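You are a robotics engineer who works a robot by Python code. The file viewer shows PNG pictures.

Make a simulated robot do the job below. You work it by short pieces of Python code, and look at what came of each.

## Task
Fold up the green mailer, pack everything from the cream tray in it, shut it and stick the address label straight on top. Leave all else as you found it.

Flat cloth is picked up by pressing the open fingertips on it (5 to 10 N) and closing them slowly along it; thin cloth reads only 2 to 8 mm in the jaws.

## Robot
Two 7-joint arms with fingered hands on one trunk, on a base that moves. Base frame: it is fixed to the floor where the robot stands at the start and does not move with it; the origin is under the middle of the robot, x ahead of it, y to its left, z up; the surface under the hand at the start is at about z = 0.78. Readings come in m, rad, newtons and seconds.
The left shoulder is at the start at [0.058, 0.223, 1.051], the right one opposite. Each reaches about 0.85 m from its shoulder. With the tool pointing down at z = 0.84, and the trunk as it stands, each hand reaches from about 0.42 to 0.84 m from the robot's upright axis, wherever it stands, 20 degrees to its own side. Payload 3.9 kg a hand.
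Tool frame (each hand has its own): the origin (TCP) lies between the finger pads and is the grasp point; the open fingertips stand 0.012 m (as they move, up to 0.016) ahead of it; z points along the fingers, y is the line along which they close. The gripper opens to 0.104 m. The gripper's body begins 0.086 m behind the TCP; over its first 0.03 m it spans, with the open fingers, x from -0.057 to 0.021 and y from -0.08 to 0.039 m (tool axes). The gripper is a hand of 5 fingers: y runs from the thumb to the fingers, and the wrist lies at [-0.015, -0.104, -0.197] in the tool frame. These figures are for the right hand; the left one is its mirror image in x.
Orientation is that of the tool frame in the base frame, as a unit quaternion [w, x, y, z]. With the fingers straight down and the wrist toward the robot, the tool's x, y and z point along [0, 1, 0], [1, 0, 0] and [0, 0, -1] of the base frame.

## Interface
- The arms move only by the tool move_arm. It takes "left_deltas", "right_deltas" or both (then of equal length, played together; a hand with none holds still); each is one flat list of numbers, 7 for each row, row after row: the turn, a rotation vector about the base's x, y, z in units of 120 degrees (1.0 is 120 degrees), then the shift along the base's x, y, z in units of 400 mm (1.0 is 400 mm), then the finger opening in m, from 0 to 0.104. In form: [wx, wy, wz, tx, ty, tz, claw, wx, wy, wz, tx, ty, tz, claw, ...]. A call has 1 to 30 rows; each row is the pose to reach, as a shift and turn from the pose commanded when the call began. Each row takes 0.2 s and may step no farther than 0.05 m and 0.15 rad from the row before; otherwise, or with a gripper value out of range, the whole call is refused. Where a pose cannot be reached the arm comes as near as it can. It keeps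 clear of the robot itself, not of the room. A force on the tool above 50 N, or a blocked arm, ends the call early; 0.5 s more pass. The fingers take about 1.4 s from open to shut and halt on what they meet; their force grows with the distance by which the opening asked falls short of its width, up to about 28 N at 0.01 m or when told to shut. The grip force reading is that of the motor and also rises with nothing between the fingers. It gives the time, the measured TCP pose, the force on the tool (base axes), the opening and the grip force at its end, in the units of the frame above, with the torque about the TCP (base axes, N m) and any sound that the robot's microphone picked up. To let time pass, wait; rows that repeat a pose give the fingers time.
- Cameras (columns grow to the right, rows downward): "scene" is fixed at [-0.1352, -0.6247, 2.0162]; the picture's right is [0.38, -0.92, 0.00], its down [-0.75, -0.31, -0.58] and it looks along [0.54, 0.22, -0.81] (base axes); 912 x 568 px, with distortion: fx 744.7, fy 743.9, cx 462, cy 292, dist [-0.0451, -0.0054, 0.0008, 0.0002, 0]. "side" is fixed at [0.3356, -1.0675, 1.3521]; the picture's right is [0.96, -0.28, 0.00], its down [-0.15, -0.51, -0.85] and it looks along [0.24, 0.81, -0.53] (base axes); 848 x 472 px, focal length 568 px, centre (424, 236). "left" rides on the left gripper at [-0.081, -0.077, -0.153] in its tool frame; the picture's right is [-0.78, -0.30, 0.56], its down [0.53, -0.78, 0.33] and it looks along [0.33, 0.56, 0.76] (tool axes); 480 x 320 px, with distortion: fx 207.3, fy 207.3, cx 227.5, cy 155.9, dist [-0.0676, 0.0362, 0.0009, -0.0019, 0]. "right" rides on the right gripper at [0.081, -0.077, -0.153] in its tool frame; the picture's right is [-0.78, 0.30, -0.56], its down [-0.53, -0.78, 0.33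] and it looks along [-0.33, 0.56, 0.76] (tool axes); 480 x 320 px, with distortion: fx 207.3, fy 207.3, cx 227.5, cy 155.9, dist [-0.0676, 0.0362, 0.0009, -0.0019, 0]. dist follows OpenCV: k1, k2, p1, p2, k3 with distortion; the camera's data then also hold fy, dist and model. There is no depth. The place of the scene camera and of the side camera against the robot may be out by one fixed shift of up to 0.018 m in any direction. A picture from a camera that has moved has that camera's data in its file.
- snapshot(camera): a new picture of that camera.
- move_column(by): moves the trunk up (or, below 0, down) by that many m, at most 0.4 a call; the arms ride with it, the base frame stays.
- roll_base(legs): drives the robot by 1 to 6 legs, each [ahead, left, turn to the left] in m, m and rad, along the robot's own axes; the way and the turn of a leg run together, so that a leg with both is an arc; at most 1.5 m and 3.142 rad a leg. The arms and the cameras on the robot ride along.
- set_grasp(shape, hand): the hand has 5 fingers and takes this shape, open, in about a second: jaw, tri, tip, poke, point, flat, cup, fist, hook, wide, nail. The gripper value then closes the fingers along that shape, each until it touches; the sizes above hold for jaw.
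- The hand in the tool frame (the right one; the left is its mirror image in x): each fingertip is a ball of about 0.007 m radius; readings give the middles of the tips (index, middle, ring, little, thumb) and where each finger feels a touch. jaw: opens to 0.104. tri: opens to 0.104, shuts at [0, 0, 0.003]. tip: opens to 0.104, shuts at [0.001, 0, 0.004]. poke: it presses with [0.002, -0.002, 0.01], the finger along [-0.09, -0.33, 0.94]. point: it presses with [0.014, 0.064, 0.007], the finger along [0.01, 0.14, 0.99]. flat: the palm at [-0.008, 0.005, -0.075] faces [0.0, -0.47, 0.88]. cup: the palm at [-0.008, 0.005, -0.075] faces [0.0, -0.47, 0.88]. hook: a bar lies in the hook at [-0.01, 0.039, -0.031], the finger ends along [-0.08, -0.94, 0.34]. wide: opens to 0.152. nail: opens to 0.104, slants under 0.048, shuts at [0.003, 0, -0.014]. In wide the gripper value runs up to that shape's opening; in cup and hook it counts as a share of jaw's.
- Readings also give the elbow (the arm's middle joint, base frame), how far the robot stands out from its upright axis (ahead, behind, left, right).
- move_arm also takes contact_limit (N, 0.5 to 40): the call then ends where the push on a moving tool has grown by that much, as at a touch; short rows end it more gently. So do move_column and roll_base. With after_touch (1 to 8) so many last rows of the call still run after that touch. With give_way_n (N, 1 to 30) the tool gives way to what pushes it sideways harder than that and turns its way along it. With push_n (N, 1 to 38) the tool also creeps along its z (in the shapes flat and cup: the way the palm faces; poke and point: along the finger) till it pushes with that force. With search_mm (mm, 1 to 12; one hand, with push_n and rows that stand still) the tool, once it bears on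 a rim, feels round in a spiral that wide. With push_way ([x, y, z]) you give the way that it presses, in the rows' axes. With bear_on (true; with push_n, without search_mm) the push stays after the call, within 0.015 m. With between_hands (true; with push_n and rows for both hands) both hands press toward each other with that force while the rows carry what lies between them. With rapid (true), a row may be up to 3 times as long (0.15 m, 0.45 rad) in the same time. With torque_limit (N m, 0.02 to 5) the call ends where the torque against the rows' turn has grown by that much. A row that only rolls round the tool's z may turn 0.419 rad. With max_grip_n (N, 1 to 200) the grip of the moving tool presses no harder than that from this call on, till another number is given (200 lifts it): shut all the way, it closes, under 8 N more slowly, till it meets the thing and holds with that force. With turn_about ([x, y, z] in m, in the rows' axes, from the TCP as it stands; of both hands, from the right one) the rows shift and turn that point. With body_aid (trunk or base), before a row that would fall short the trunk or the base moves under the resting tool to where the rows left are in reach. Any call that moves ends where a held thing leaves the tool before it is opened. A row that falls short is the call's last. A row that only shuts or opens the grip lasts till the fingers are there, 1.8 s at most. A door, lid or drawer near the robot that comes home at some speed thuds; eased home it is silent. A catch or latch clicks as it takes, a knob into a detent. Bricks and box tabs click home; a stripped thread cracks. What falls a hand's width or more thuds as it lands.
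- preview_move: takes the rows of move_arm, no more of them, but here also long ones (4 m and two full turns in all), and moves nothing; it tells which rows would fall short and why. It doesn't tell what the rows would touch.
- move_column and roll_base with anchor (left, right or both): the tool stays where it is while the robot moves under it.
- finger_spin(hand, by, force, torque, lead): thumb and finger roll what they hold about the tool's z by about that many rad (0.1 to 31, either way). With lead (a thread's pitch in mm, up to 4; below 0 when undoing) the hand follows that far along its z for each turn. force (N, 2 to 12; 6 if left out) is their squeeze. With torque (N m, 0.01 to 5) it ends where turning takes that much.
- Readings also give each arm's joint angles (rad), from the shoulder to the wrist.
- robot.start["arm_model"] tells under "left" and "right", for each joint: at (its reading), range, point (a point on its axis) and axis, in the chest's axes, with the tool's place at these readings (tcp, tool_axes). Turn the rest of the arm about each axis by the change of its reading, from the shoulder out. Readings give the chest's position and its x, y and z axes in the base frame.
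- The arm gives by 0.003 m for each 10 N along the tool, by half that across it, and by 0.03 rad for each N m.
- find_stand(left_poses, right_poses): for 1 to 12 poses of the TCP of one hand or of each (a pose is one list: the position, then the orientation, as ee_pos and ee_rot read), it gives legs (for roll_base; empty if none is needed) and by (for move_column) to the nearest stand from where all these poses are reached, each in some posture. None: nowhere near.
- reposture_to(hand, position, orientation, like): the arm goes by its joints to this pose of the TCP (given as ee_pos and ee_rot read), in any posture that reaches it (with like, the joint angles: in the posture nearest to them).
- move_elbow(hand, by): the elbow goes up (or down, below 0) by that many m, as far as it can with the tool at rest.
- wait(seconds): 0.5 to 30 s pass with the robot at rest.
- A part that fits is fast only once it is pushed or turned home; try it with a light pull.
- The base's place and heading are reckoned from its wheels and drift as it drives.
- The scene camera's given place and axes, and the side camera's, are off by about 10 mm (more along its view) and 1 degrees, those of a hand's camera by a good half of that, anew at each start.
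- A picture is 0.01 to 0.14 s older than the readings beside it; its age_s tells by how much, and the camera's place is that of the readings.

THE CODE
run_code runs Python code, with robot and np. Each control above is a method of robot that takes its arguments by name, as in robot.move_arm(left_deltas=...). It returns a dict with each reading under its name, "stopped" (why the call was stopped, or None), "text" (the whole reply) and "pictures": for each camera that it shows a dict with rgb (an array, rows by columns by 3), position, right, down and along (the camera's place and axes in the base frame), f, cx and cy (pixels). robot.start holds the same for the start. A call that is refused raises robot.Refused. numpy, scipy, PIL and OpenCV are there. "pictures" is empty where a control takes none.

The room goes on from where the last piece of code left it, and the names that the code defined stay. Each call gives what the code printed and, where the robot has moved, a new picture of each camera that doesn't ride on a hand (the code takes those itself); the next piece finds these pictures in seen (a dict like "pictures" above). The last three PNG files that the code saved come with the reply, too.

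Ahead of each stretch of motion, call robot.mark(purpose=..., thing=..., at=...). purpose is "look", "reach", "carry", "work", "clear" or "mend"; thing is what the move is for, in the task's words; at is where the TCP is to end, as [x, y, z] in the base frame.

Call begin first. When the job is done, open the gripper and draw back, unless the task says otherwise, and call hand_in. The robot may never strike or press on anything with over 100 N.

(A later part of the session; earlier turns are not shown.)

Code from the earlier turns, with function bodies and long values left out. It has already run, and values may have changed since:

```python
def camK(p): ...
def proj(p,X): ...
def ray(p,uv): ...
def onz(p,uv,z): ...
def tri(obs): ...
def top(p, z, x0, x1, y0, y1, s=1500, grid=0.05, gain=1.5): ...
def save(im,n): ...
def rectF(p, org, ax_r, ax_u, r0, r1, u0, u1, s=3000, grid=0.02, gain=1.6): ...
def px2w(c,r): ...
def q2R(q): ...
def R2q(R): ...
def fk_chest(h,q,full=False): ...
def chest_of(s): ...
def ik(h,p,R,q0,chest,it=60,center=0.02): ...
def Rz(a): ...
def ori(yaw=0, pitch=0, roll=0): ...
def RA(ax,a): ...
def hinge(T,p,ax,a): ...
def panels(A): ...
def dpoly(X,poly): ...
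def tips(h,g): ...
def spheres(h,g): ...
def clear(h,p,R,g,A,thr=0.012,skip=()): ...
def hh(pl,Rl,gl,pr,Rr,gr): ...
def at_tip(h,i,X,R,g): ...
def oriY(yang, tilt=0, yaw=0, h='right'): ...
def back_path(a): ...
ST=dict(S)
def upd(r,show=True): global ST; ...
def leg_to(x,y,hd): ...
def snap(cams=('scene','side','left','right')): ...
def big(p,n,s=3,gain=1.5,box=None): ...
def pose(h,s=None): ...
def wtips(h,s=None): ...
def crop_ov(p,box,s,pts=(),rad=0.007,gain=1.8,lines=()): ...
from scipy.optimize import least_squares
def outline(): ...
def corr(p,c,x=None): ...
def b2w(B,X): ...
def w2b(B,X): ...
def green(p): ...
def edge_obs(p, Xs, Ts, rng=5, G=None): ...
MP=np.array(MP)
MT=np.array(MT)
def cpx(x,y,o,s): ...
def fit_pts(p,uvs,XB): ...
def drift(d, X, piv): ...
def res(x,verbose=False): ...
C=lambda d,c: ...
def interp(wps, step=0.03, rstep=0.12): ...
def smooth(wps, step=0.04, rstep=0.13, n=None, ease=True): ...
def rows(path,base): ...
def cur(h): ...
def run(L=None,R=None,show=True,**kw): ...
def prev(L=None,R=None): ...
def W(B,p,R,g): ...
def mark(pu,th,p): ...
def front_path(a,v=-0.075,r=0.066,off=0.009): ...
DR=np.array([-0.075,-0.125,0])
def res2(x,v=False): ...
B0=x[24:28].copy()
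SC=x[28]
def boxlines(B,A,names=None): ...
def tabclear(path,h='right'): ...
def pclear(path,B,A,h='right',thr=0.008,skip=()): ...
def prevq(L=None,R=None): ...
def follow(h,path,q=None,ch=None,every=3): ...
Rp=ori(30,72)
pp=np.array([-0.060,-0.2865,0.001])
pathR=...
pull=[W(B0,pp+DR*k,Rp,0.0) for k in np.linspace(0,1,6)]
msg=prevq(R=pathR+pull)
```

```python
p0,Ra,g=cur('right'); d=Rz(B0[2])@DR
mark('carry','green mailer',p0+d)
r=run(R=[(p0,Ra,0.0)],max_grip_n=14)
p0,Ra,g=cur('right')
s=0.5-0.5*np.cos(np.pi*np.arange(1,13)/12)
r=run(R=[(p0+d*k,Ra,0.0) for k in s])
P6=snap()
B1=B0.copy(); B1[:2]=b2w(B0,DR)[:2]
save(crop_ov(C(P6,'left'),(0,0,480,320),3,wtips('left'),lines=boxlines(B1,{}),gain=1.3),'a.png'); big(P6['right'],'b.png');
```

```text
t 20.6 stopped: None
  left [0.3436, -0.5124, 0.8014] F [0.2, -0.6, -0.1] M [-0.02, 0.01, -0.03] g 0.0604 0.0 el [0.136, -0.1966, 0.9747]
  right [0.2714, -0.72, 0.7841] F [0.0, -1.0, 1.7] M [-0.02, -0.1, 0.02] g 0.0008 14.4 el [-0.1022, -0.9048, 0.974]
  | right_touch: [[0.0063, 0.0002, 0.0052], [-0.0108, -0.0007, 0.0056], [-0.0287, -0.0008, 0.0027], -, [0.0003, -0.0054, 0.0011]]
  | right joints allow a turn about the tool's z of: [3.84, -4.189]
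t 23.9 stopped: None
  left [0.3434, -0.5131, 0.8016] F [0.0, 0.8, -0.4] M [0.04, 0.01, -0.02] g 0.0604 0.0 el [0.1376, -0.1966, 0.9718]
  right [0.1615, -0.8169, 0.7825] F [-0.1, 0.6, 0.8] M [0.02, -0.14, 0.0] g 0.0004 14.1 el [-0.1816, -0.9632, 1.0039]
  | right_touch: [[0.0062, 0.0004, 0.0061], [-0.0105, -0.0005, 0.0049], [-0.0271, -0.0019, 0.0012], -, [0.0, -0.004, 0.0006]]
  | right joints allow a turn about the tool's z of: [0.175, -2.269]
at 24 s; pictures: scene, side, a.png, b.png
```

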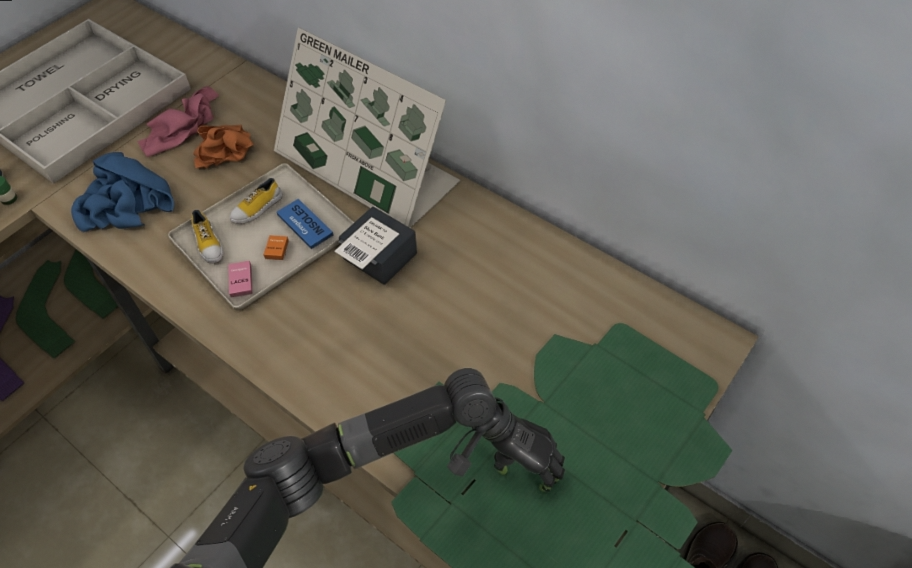

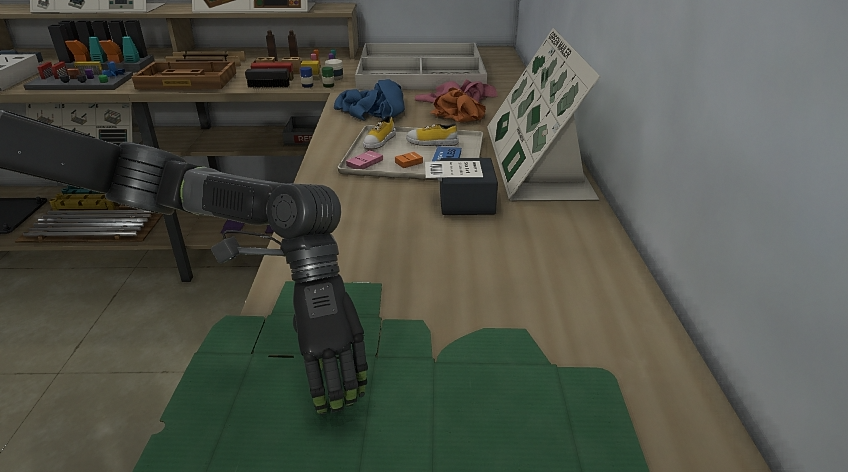

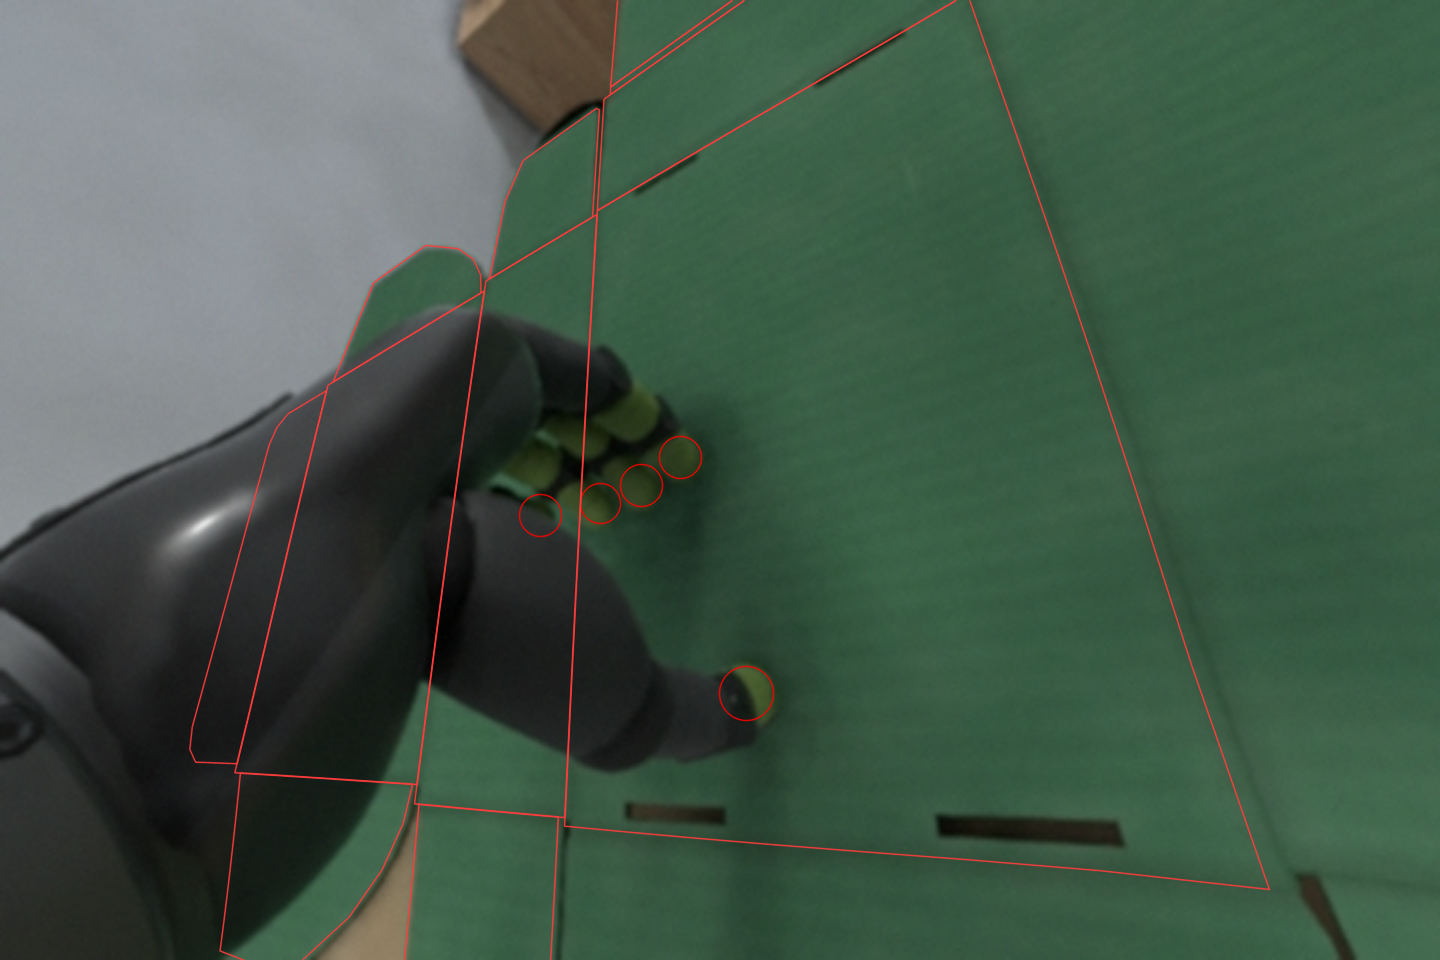

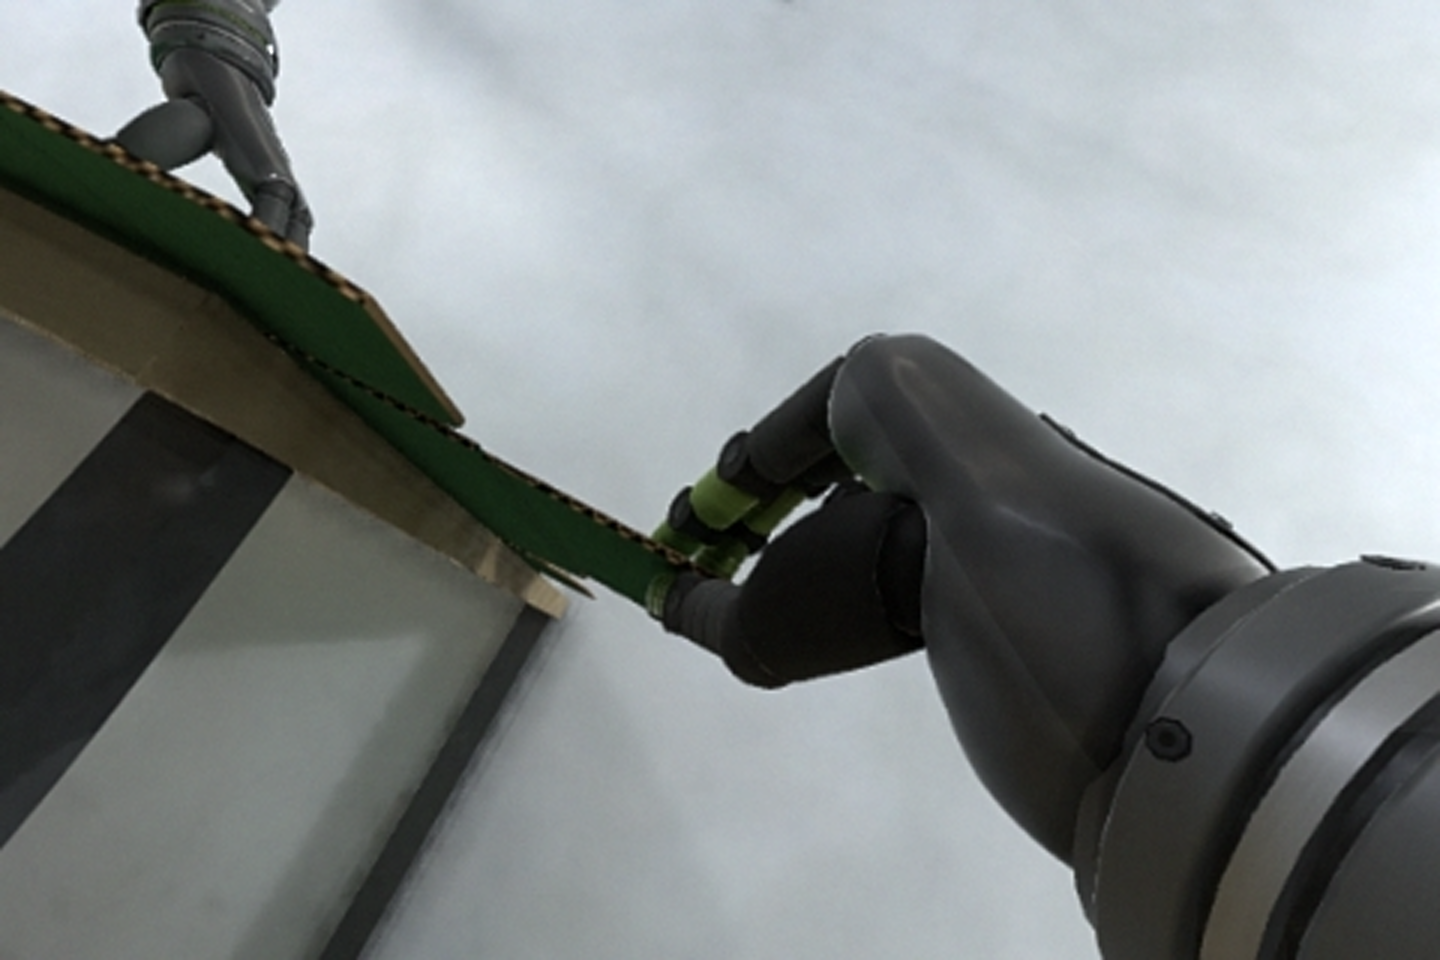

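```python
def hold(h,n=12,rows_=5,way=(0,0,-1),**kw):
    p0,Ra,g=cur(h)
    return run(**{('L' if h=='left' else 'R'):[(p0,Ra,g)]*rows_},push_n=n,bear_on=True,push_way=list(way),**kw)
mark('work','green mailer',pose('left')[0]-[0,0,0.007])
r=hold('left',12,6)
P7=snap()
def fitflat(d,B,cs=('scene','side','left'),mask=None):
    B=np.array(B,float)
    for it in range(3):
        O=[]
        for c in cs:
            p=C(d,c); m=np.arange(len(MP)) if mask is None else np.where(mask(MP))[0]
            o=edge_obs(p,b2w(B,MP[m]*SC),MT[m]@Rz(B[2]).T,4)
            if o: O.append((p,MP[m][[i for i,_,_ in o]]*SC,np.array([x for _,x,_ in o]),np.array([x for _,_,x in o])))
        f=lambda x:np.concatenate([((proj(p,b2w(np.r_[x,B[3]],X))-uv)*n).sum(1) for p,X,uv,n in O])
        s=least_squares(f,B[:3],loss='soft_l1'); B[:3]=s.x
    print('fit',np.round(B,4),[len(o[1]) for o in O],np.round(np.std(s.fun),2)); return B
for cs in [('scene',),('side',),('scene','side','left')]: B1=fitflat(P7,B1,cs)
print(w2b(B1,b2w(B0,[(-0.195,-0.274,0),(-0.218,0.162,0),(0.472,-0.243,0)])))
save(crop_ov(C(P7,'left'),(0,0,480,320),3,wtips('left'),lines=boxlines(B1,{}),gain=1.3),'a.png')
```

```text
t 25.7 stopped: None
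  left [0.345, -0.5136, 0.7941] F [-1.7, 1.8, 12.0] M [-0.05, 0.02, -0.07] g 0.0603 0.1 el [0.1349, -0.1987, 0.9735]
  right [0.1623, -0.8165, 0.7833] F [2.3, -0.5, 0.0] M [-0.02, -0.13, 0.01] g 0.0003 14.5 el [-0.1816, -0.9632, 1.0039]
  | left_touch: [[-0.0106, 0.0401, 0.0119], [0.0083, 0.0364, 0.0124], -, -, [-0.0021, -0.0429, 0.0115]]
  | right_touch: [[0.0069, 0.0005, 0.0068], [-0.0099, -0.0003, 0.0053], [-0.0273, -0.0016, 0.0018], -, [0.0004, -0.0051, 0.0009]]
  | left joints allow a turn about the tool's z of: [0.873, -3.142]
fit [  0.302   -0.562  -17.0149   0.7819] [97] 0.37
fit [  0.3021  -0.5618 -17.1593   0.7819] [103] 0.23
fit [  0.3021  -0.5615 -17.134    0.7819] [97, 102, 27] 0.5
[[-0.11751053 -0.1490636   0.        ]
 [-0.13825603  0.28704949  0.        ]
 [ 0.54964083 -0.12151252  0.        ]]
at 26 s; pictures: scene, side, a.png
```

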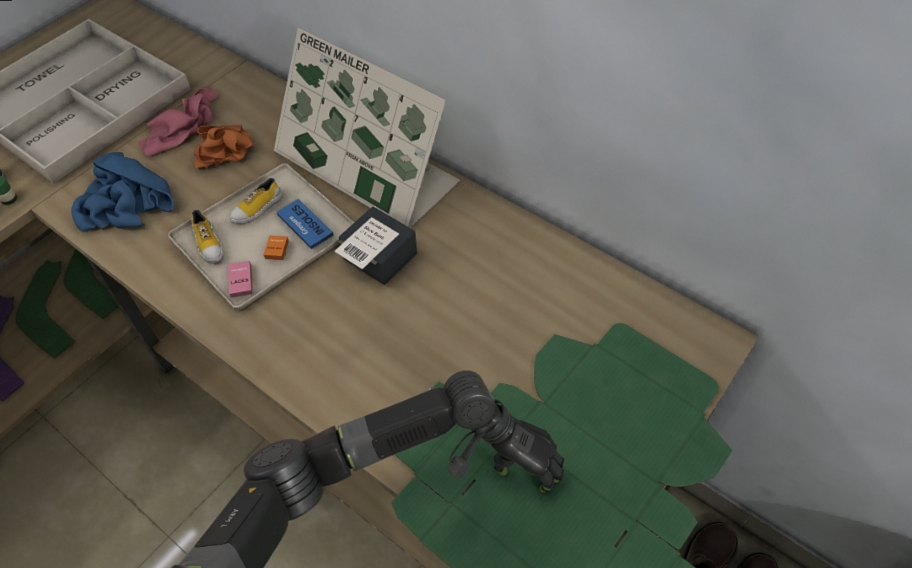

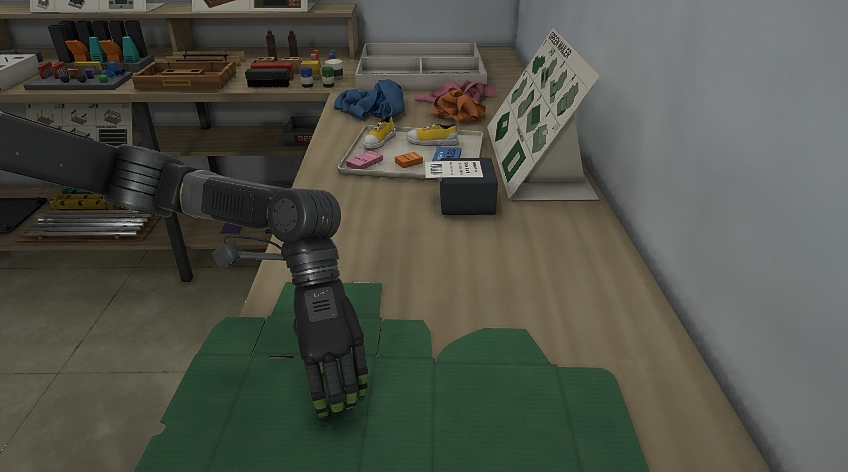

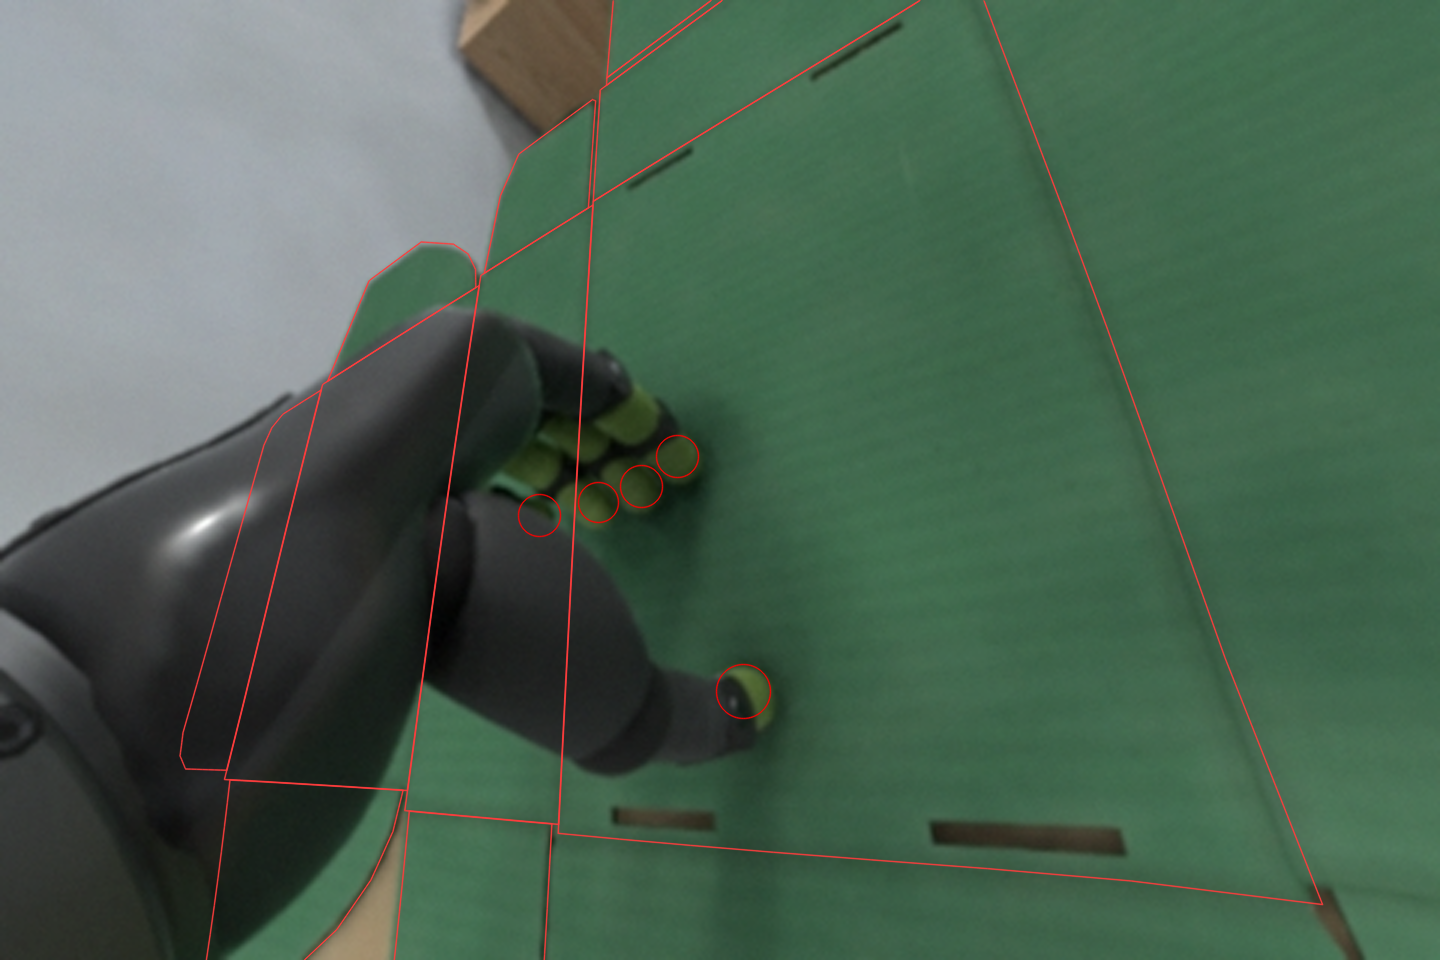

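```python
p,R=front_path(-13)
pr_,Rr_,_=cur('right'); prb=w2b(B1,pr_)
appr=smooth([(pr_,Rr_,0.045),W(B1,np.array([-0.115,-0.315,0.002]),ori(30,69),0.055),W(B1,np.array([-0.185,-0.235,0.004]),ori(30,62),0.06),W(B1,np.array([-0.175,-0.12,0.008]),ori(28,54),0.06),W(B1,p,R,0.06)],step=0.035)
pclear(appr,B1,{},thr=0.01); print(tabclear(appr))
fold=[W(B1,*front_path(a),0.06) for a in np.arange(-6,125.1,6.55)]
print(tabclear(fold[:5]))
print(prevq(R=appr+fold))
pl,Rl,gl=cur('left')
print([hh(pl,Rl,gl,*w) for w in fold[-6:]])
follow('right',appr+fold)
```

```text
9 [(10, 'f', 'th')]
10 [(-4, 'f', 'th')]
[(139, 'ixT'), (148, 'ixT'), (145, 'ixT'), (121, 'ixT'), (94, 'ixT'), (72, 'ixT'), (53, 'miT'), (42, 'riT'), (34, 'miT'), (27, 'miT'), (21, 'thT')]
[(23, 'thT'), (25, 'thT'), (25, 'thT'), (26, 'thT'), (27, 'thT')]
every row is in reach
[(65, 'palm', 'ix'), (58, 'palm', 'ix'), (52, 'palm', 'ix'), (46, 'palm', 'ix'), (40, 'palm', 'ix'), (36, 'palm', 'ix')]
0 [ 0.94  1.01 -2.03  1.52 -1.74 -1.37  2.9 ] 0.0 0.0 [-0.44 -0.67  0.23]
3 [ 0.79  1.16 -1.95  1.8  -1.79 -1.28  2.72] 0.0 0.0 [-0.49 -0.69  0.24]
6 [ 0.64  1.01 -1.79  2.06 -1.53 -1.11  2.22] 0.0 0.0 [-0.48 -0.67  0.19]
9 [ 0.63  0.76 -1.61  2.05 -1.16 -1.    1.86] 0.0 0.0 [-0.45 -0.61  0.14]
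12 [ 0.63  0.71 -1.53  2.07 -1.02 -0.95  1.73] 0.0 0.0 [-0.44 -0.6   0.14]
15 [ 0.7   0.72 -1.47  2.18 -0.66 -0.97  1.48] 0.0 0.0 [-0.43 -0.6   0.15]
18 [ 0.81  0.69 -1.42  2.22 -0.3  -1.05  1.3 ] 0.0 0.0 [-0.4  -0.59  0.16]
21 [ 0.94  0.65 -1.37  2.19  0.03 -1.11  1.17] 0.0 0.0 [-0.37 -0.58  0.19]
24 [ 1.06  0.6  -1.34  2.09  0.32 -1.16  1.06] 0.0 0.0 [-0.35 -0.57  0.21]
27 [ 1.15  0.54 -1.33  1.94  0.56 -1.18  0.94] 0.0 0.0 [-0.32 -0.55  0.23]
30 [ 1.22  0.46 -1.33  1.75  0.75 -1.2   0.81] 0.0 0.0 [-0.31 -0.52  0.24]
31 [ 1.24  0.44 -1.34  1.68  0.81 -1.21  0.77] 0.0 0.0 [-0.3  -0.52  0.24]
at 26 s; pictures: scene, side
```

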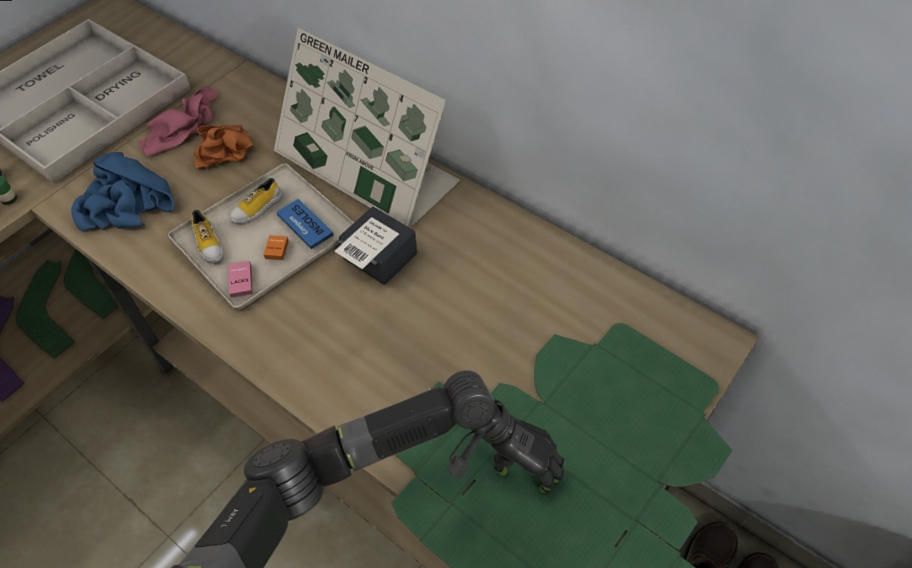

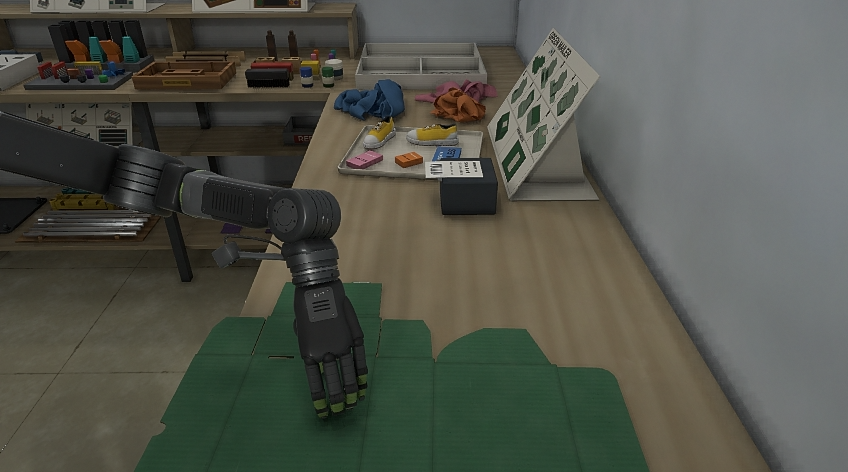

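```python
p,R=front_path(-16)
mark('reach','front wall of the mailer',b2w(B1,p))
r=run(R=[(pr_,Rr_,0.04)],show=False)
appr=smooth([(pr_,Rr_,0.045),W(B1,np.array([-0.115,-0.315,0.002]),ori(30,69),0.055),W(B1,np.array([-0.185,-0.235,0.004]),ori(30,62),0.06),W(B1,np.array([-0.175,-0.12,0.004]),ori(28,54),0.06),W(B1,p,R,0.06)],step=0.035)
r=run(R=appr)
fold=[W(B1,*front_path(a),0.06) for a in np.linspace(-10,70,12)]
mark('work','front wall of the mailer',fold[-1][0])
r=run(R=fold)
P8=snap()
save(crop_ov(C(P8,'right'),(0,0,480,320),3,wtips('right'),lines=boxlines(B1,{'f':70},['f','efR','efL']),gain=1.3),'a.png')
save(crop_ov(C(P8,'side'),(60,150,500,472),3,lines=boxlines(B1,{'f':70},['f','efR','efL','floor']),gain=1.5),'b.png')
```

```text
t 31.2 stopped: None
  left [0.3437, -0.5146, 0.7944] F [-0.1, 0.0, 11.0] M [-0.02, -0.01, 0.03] g 0.0598 0.0 el [0.1333, -0.2011, 0.9674]
  right [0.1617, -0.5877, 0.7865] F [-1.3, 0.1, -1.1] M [0.01, -0.01, -0.01] g 0.0595 0.2 el [-0.1197, -0.9072, 0.9618]
  | left_touch: [[-0.01, 0.0395, 0.0117], [0.0082, 0.0369, 0.0122], -, -, [-0.0041, -0.0418, 0.0105]]
  | right_touch: [-, -, -, -, [-0.0014, -0.0359, -0.0335]]
  | right joints allow a turn about the tool's z of: [2.793, -1.92]
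t 34.1 stopped: None
  left [0.3443, -0.5155, 0.7956] F [0.5, -1.4, 12.5] M [0.26, 0.04, 0.08] g 0.0618 0.0 el [0.135, -0.1987, 0.9712]
  right [0.2003, -0.5925, 0.8549] F [-3.4, -1.4, -2.7] M [0.03, -0.12, 0.0] g 0.059 0.1 el [-0.0543, -0.9162, 1.0752]
  | left_touch: [[-0.0095, 0.0388, 0.0126], [0.0069, 0.0369, 0.0118], -, -, [-0.0037, -0.0429, 0.0126]]
  | right_touch: [-, -, -, -, [-0.0022, -0.0332, -0.0034]]
  | right joints allow a turn about the tool's z of: [1.745, -3.84]
at 34 s; pictures: scene, side, a.png, b.png
```

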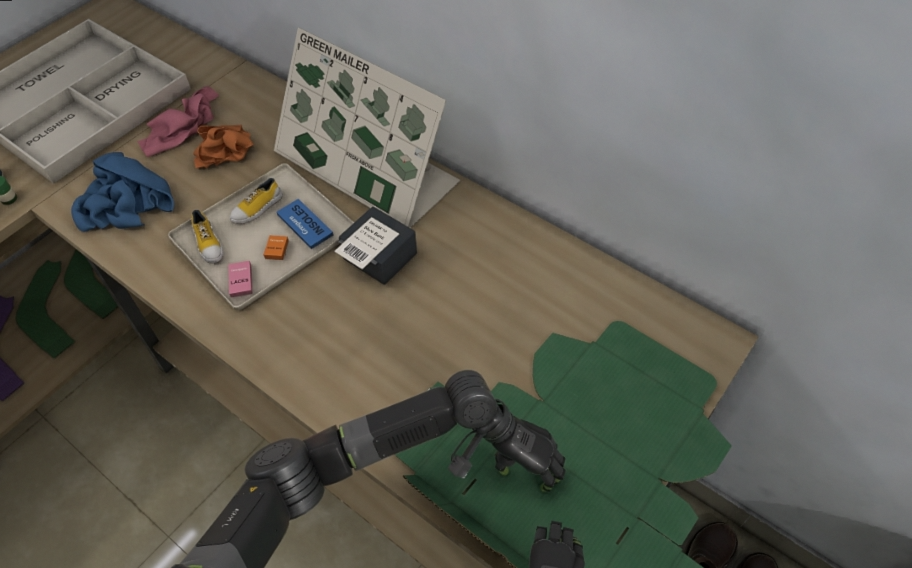

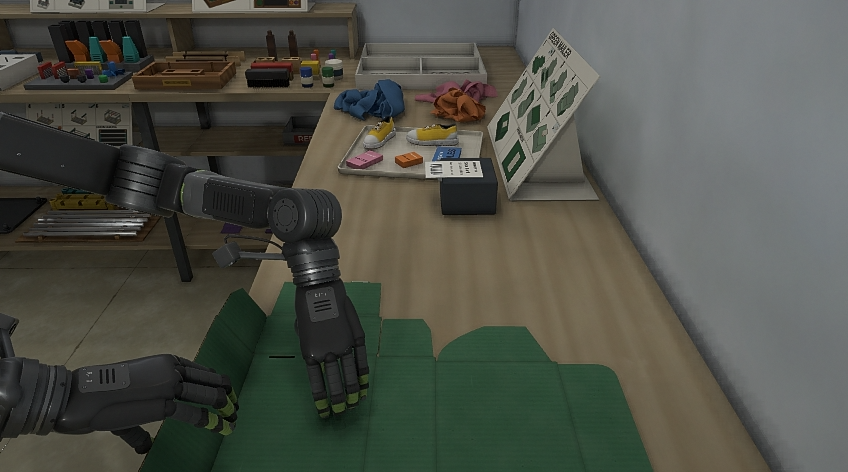

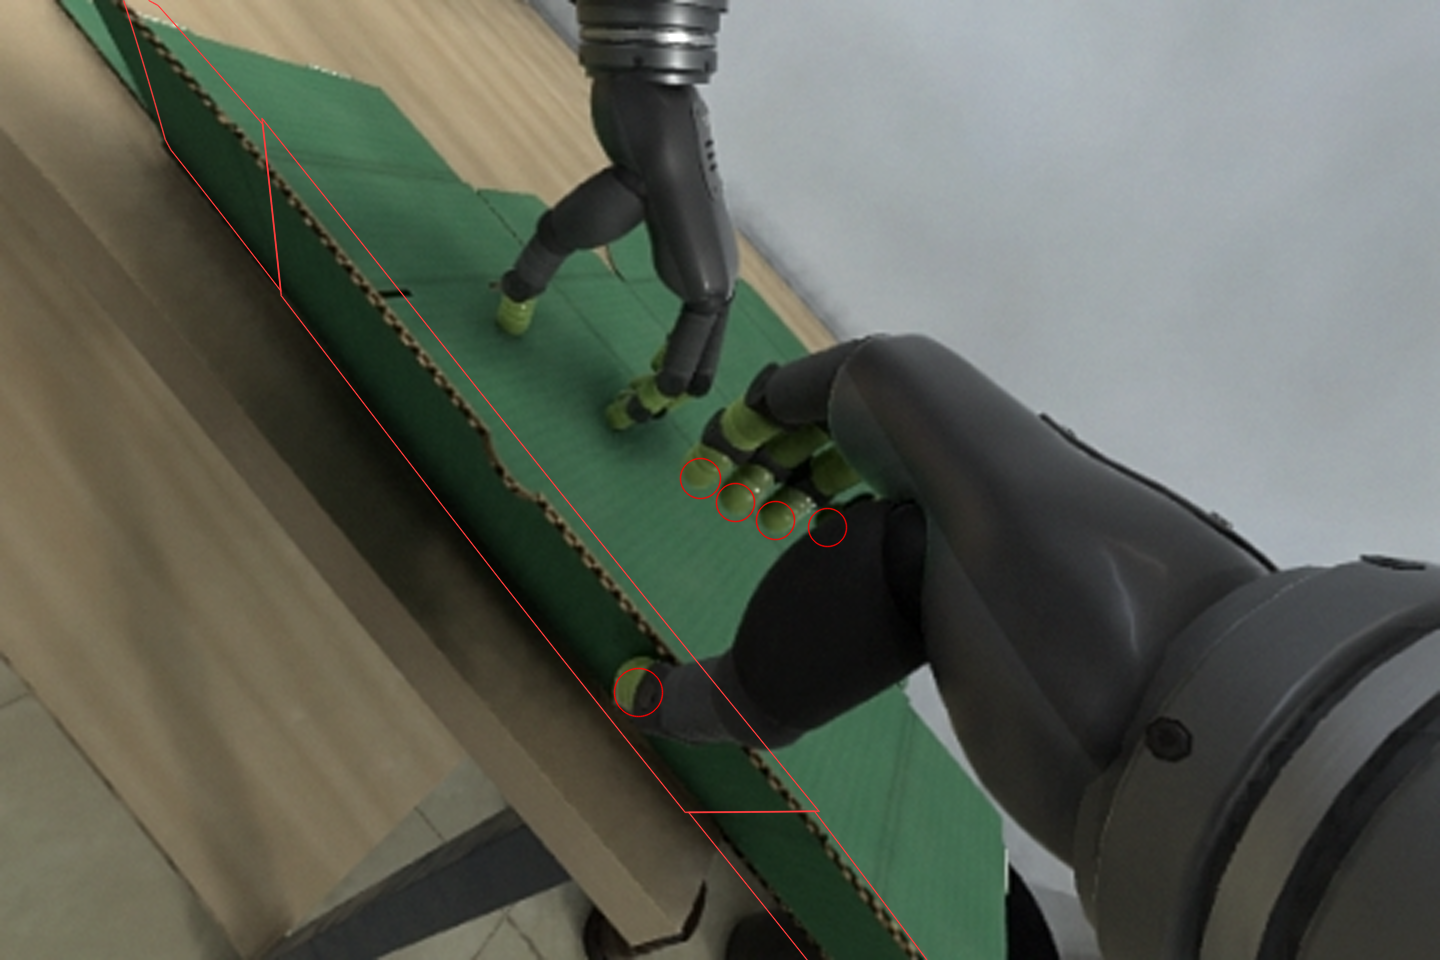

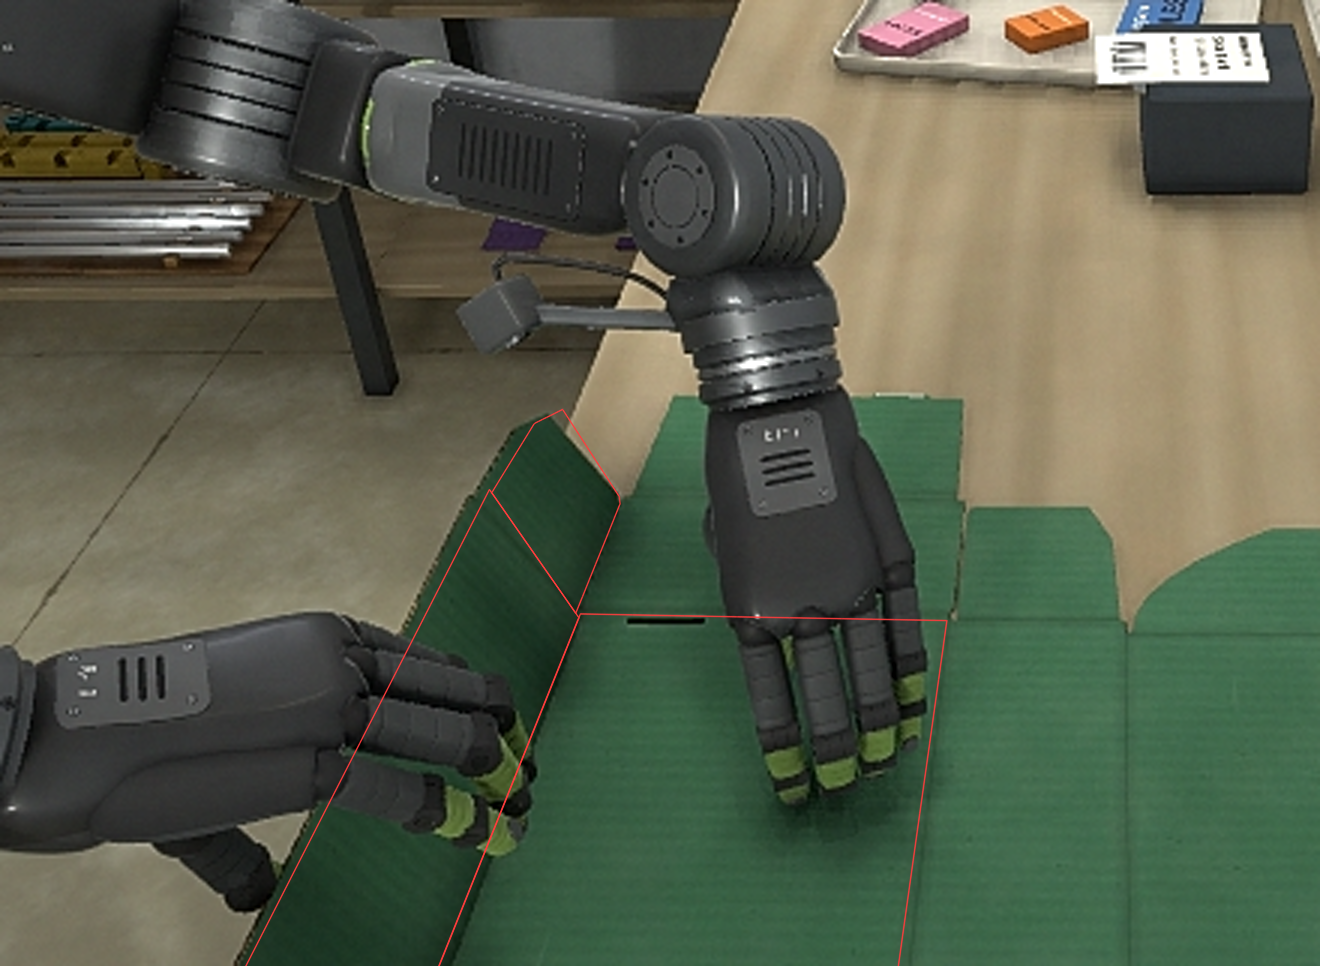

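```python
mk=lambda M:(M[:,0]>-0.085)
B1=fitflat(P8,B1,('scene','side'),mk)
r=hold('left',24,5)
fold=[W(B1,*front_path(a,v=-0.075+0.015*(a-70)/55,r=0.066-0.005*min(1,(a-70)/20)),0.06) for a in np.linspace(74,126,10)]
print([hh(*cur('left'),*w) for w in fold[-2:]])
mark('work','front wall of the mailer',fold[-1][0])
r=run(R=fold)
P9=snap()
B1=fitflat(P9,B1,('scene','side'),mk)
save(crop_ov(C(P9,'right'),(0,0,480,320),3,wtips('right'),lines=boxlines(B1,{'f':120},['f','efR','efL']),gain=1.3),'a.png')
save(crop_ov(C(P9,'side'),(60,150,500,472),3,lines=boxlines(B1,{'f':120},['f','efR','efL','floor']),gain=1.5),'b.png')
```

```text
fit [  0.3056  -0.5631 -16.0897   0.7819] [77, 72] 0.4
t 35.7 stopped: None
  left [0.3457, -0.5161, 0.7937] F [0.7, -1.8, 25.4] M [0.46, 0.09, -0.01] g 0.0604 0.0 el [0.1361, -0.2001, 0.971]
  right [0.1994, -0.5909, 0.8575] F [-2.9, -0.4, -2.4] M [0.02, -0.04, -0.02] g 0.059 0.1 el [-0.0543, -0.9162, 1.0752]
  | left_touch: [[-0.0097, 0.0404, 0.0117], [0.0073, 0.0345, 0.0118], -, -, [-0.0026, -0.0429, 0.0111]]
  | right_touch: [-, -, -, -, [-0.0017, -0.033, 0.0003]]
  | left joints allow a turn about the tool's z of: [0.873, -3.142]
[(24, 'palm', 'ix'), (19, 'palm', 'ix')]
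t 38.2 stopped: None
  left [0.345, -0.5163, 0.7938] F [1.0, -0.3, 24.4] M [0.42, 0.08, -0.04] g 0.0604 0.0 el [0.1394, -0.2016, 0.9734]
  right [0.2701, -0.597, 0.8414] F [-2.8, -1.4, 1.4] M [-0.03, 0.07, -0.03] g 0.0584 0.0 el [0.0066, -0.8615, 1.1285]
  | left_touch: [[-0.0099, 0.0395, 0.0114], [0.0068, 0.0364, 0.011], -, -, [-0.0041, -0.0424, 0.011]]
  | right_touch: [-, -, -, -, [-0.0022, -0.0323, 0.0064]]
  | right joints allow a turn about the tool's z of: [2.269, -1.92]
fit [  0.3067  -0.5637 -15.6569   0.7819] [77, 66] 0.4
at 38 s; pictures: scene, side, a.png, b.png
```

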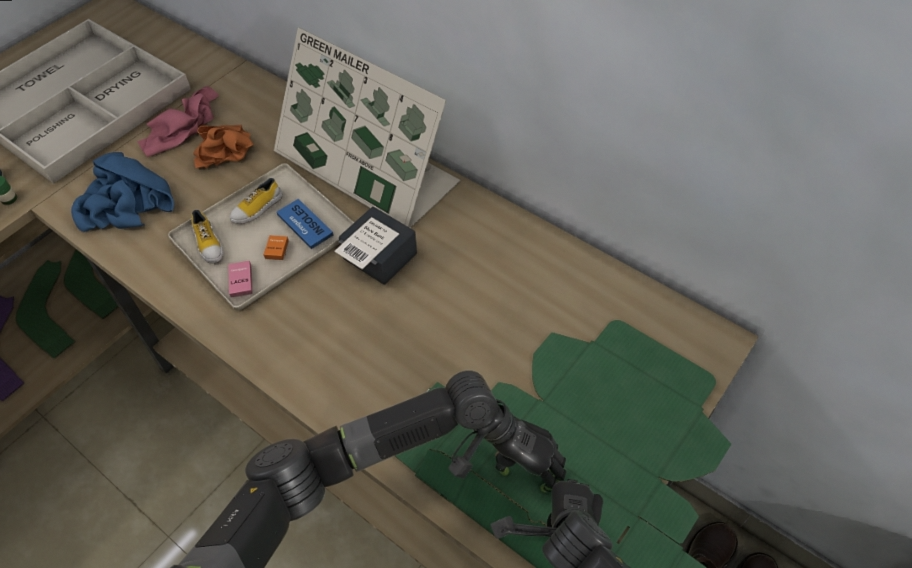

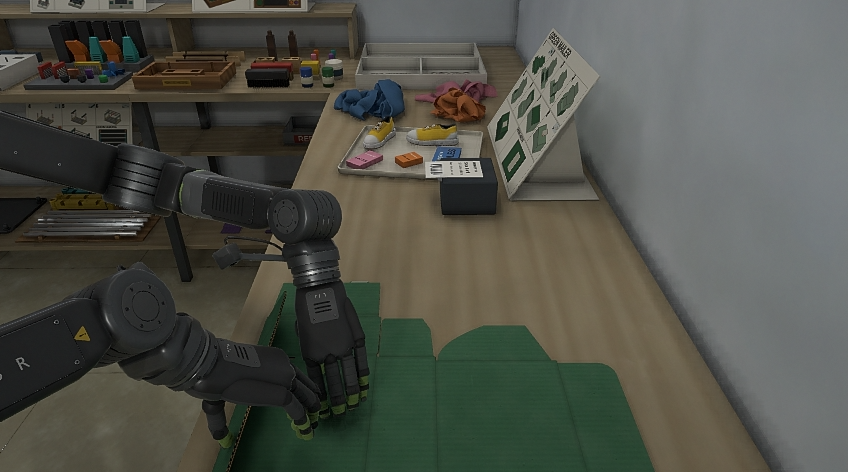

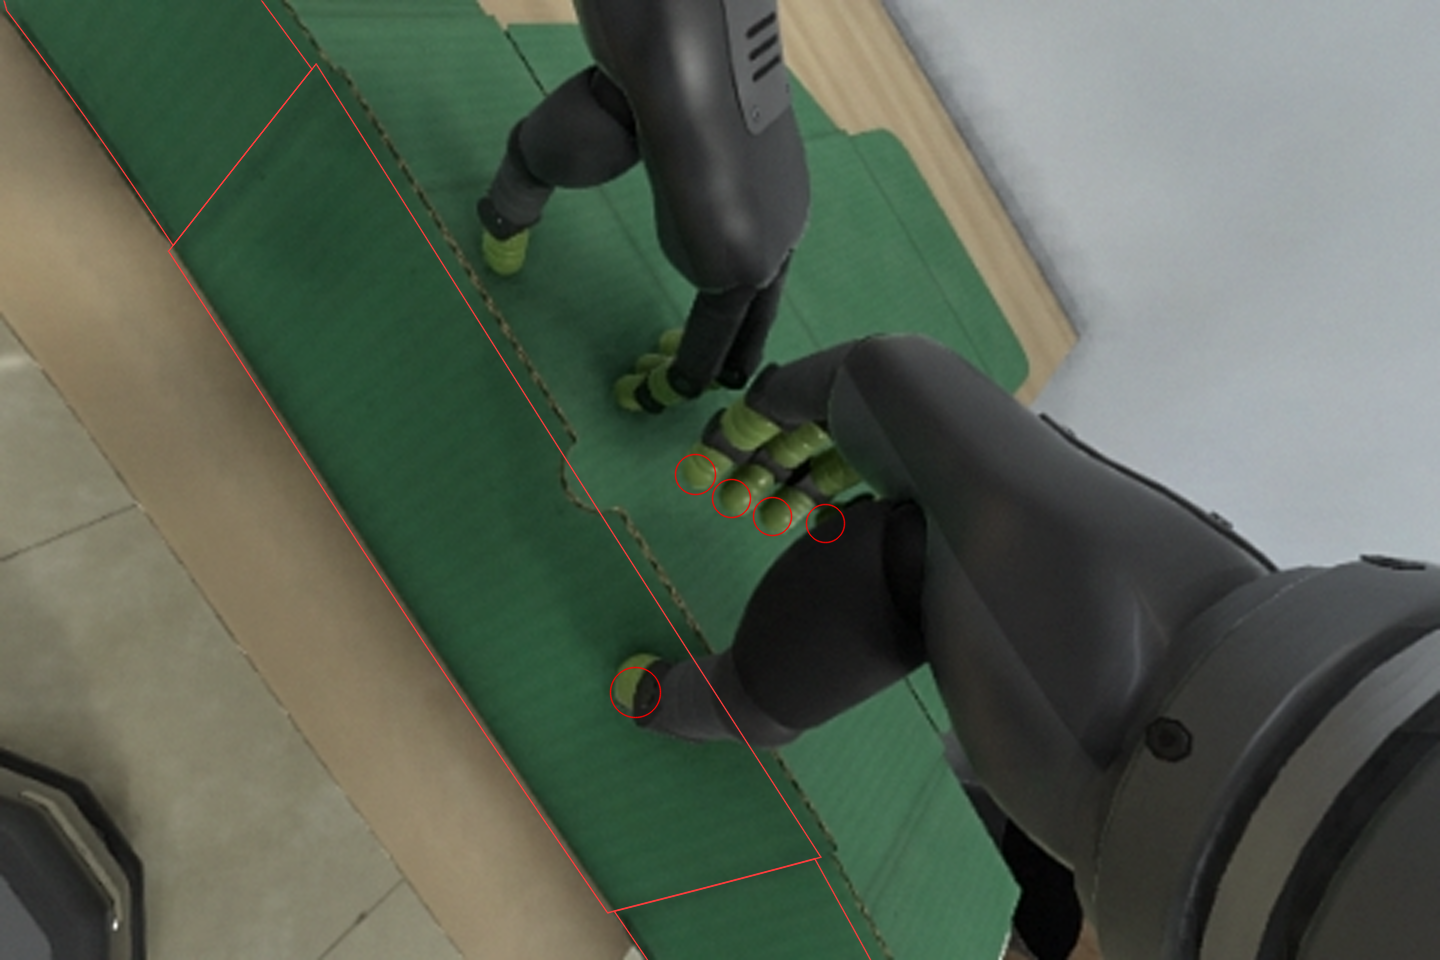

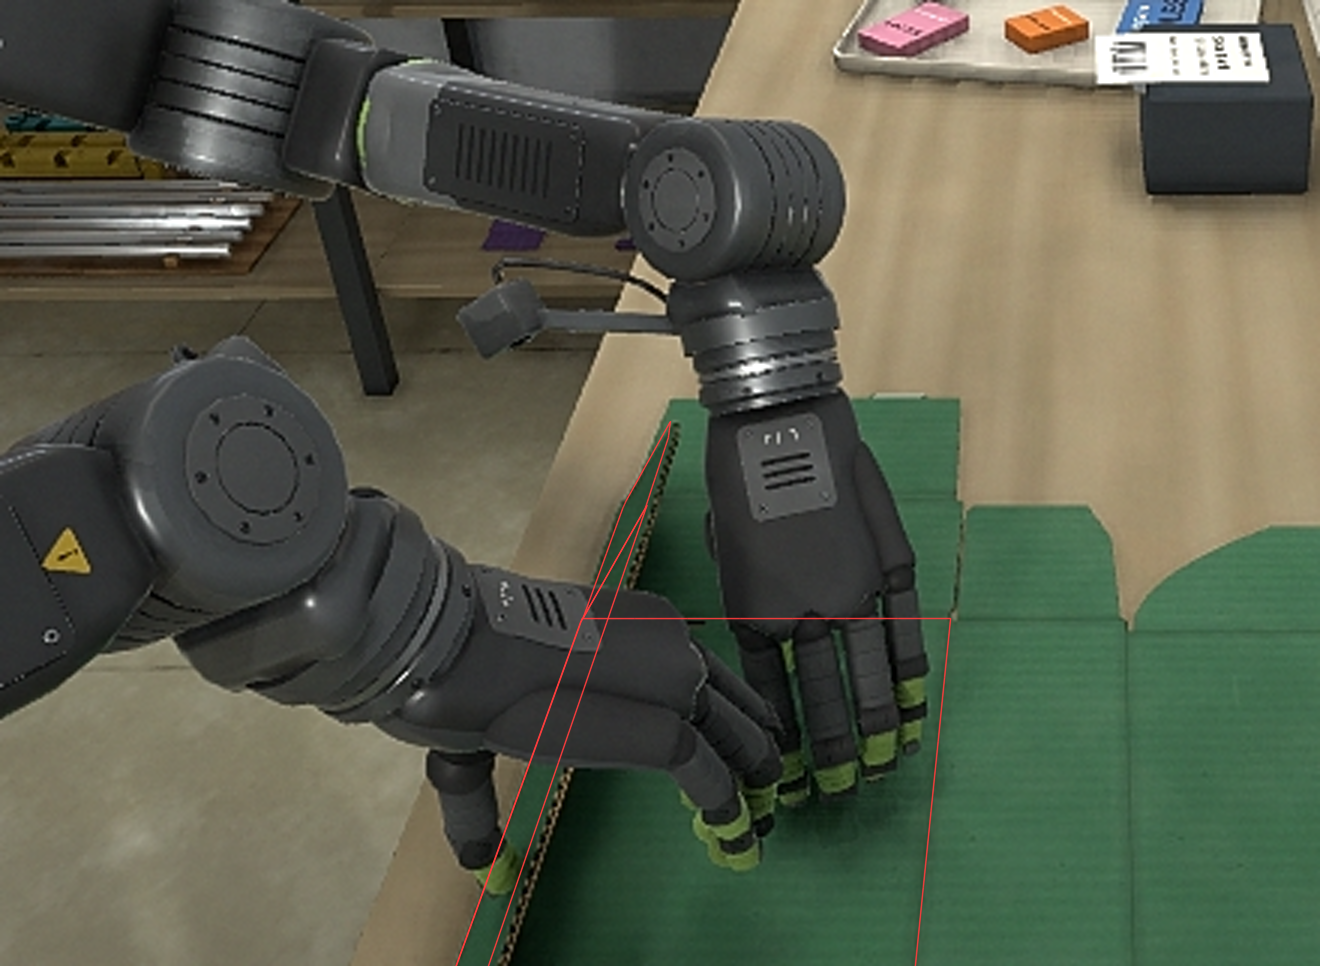

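```python
back=[W(B1,*front_path(a,v=-0.062,r=0.063),0.06) for a in np.linspace(118,76,6)]
mark('clear','front wall of the mailer',back[-1][0])
r=run(R=back)
P10=snap()
B1=fitflat(P10,B1,('scene','side'),mk)
L=boxlines(B1,{'f':90},['f','efR','efL'])
save(crop_ov(C(P10,'right'),(0,0,480,320),3,wtips('right'),lines=L,gain=1.3),'a.png')
save(crop_ov(C(P10,'side'),(60,150,500,472),3,lines=L,gain=1.5),'b.png')
```

```text
t 40.0 stopped: None
  left [0.3452, -0.5168, 0.7939] F [1.8, -1.4, 23.9] M [0.43, 0.06, -0.12] g 0.0614 0.0 el [0.1367, -0.2023, 0.9729]
  right [0.2174, -0.5854, 0.8538] F [-0.9, 0.9, 0.2] M [-0.01, -0.01, -0.04] g 0.0599 0.0 el [-0.0412, -0.9039, 1.0874]
  | left_touch: [[-0.0099, 0.0393, 0.0119], [0.0069, 0.0369, 0.0125], -, -, [-0.0043, -0.0428, 0.0118]]
  | right_touch: [-, -, -, -, [-0.0036, -0.0313, 0.0034]]
  | right joints allow a turn about the tool's z of: [1.92, -4.014]
fit [  0.3067  -0.5638 -15.6339   0.7819] [76, 72] 0.37
at 40 s; pictures: scene, side, a.png, b.png
```

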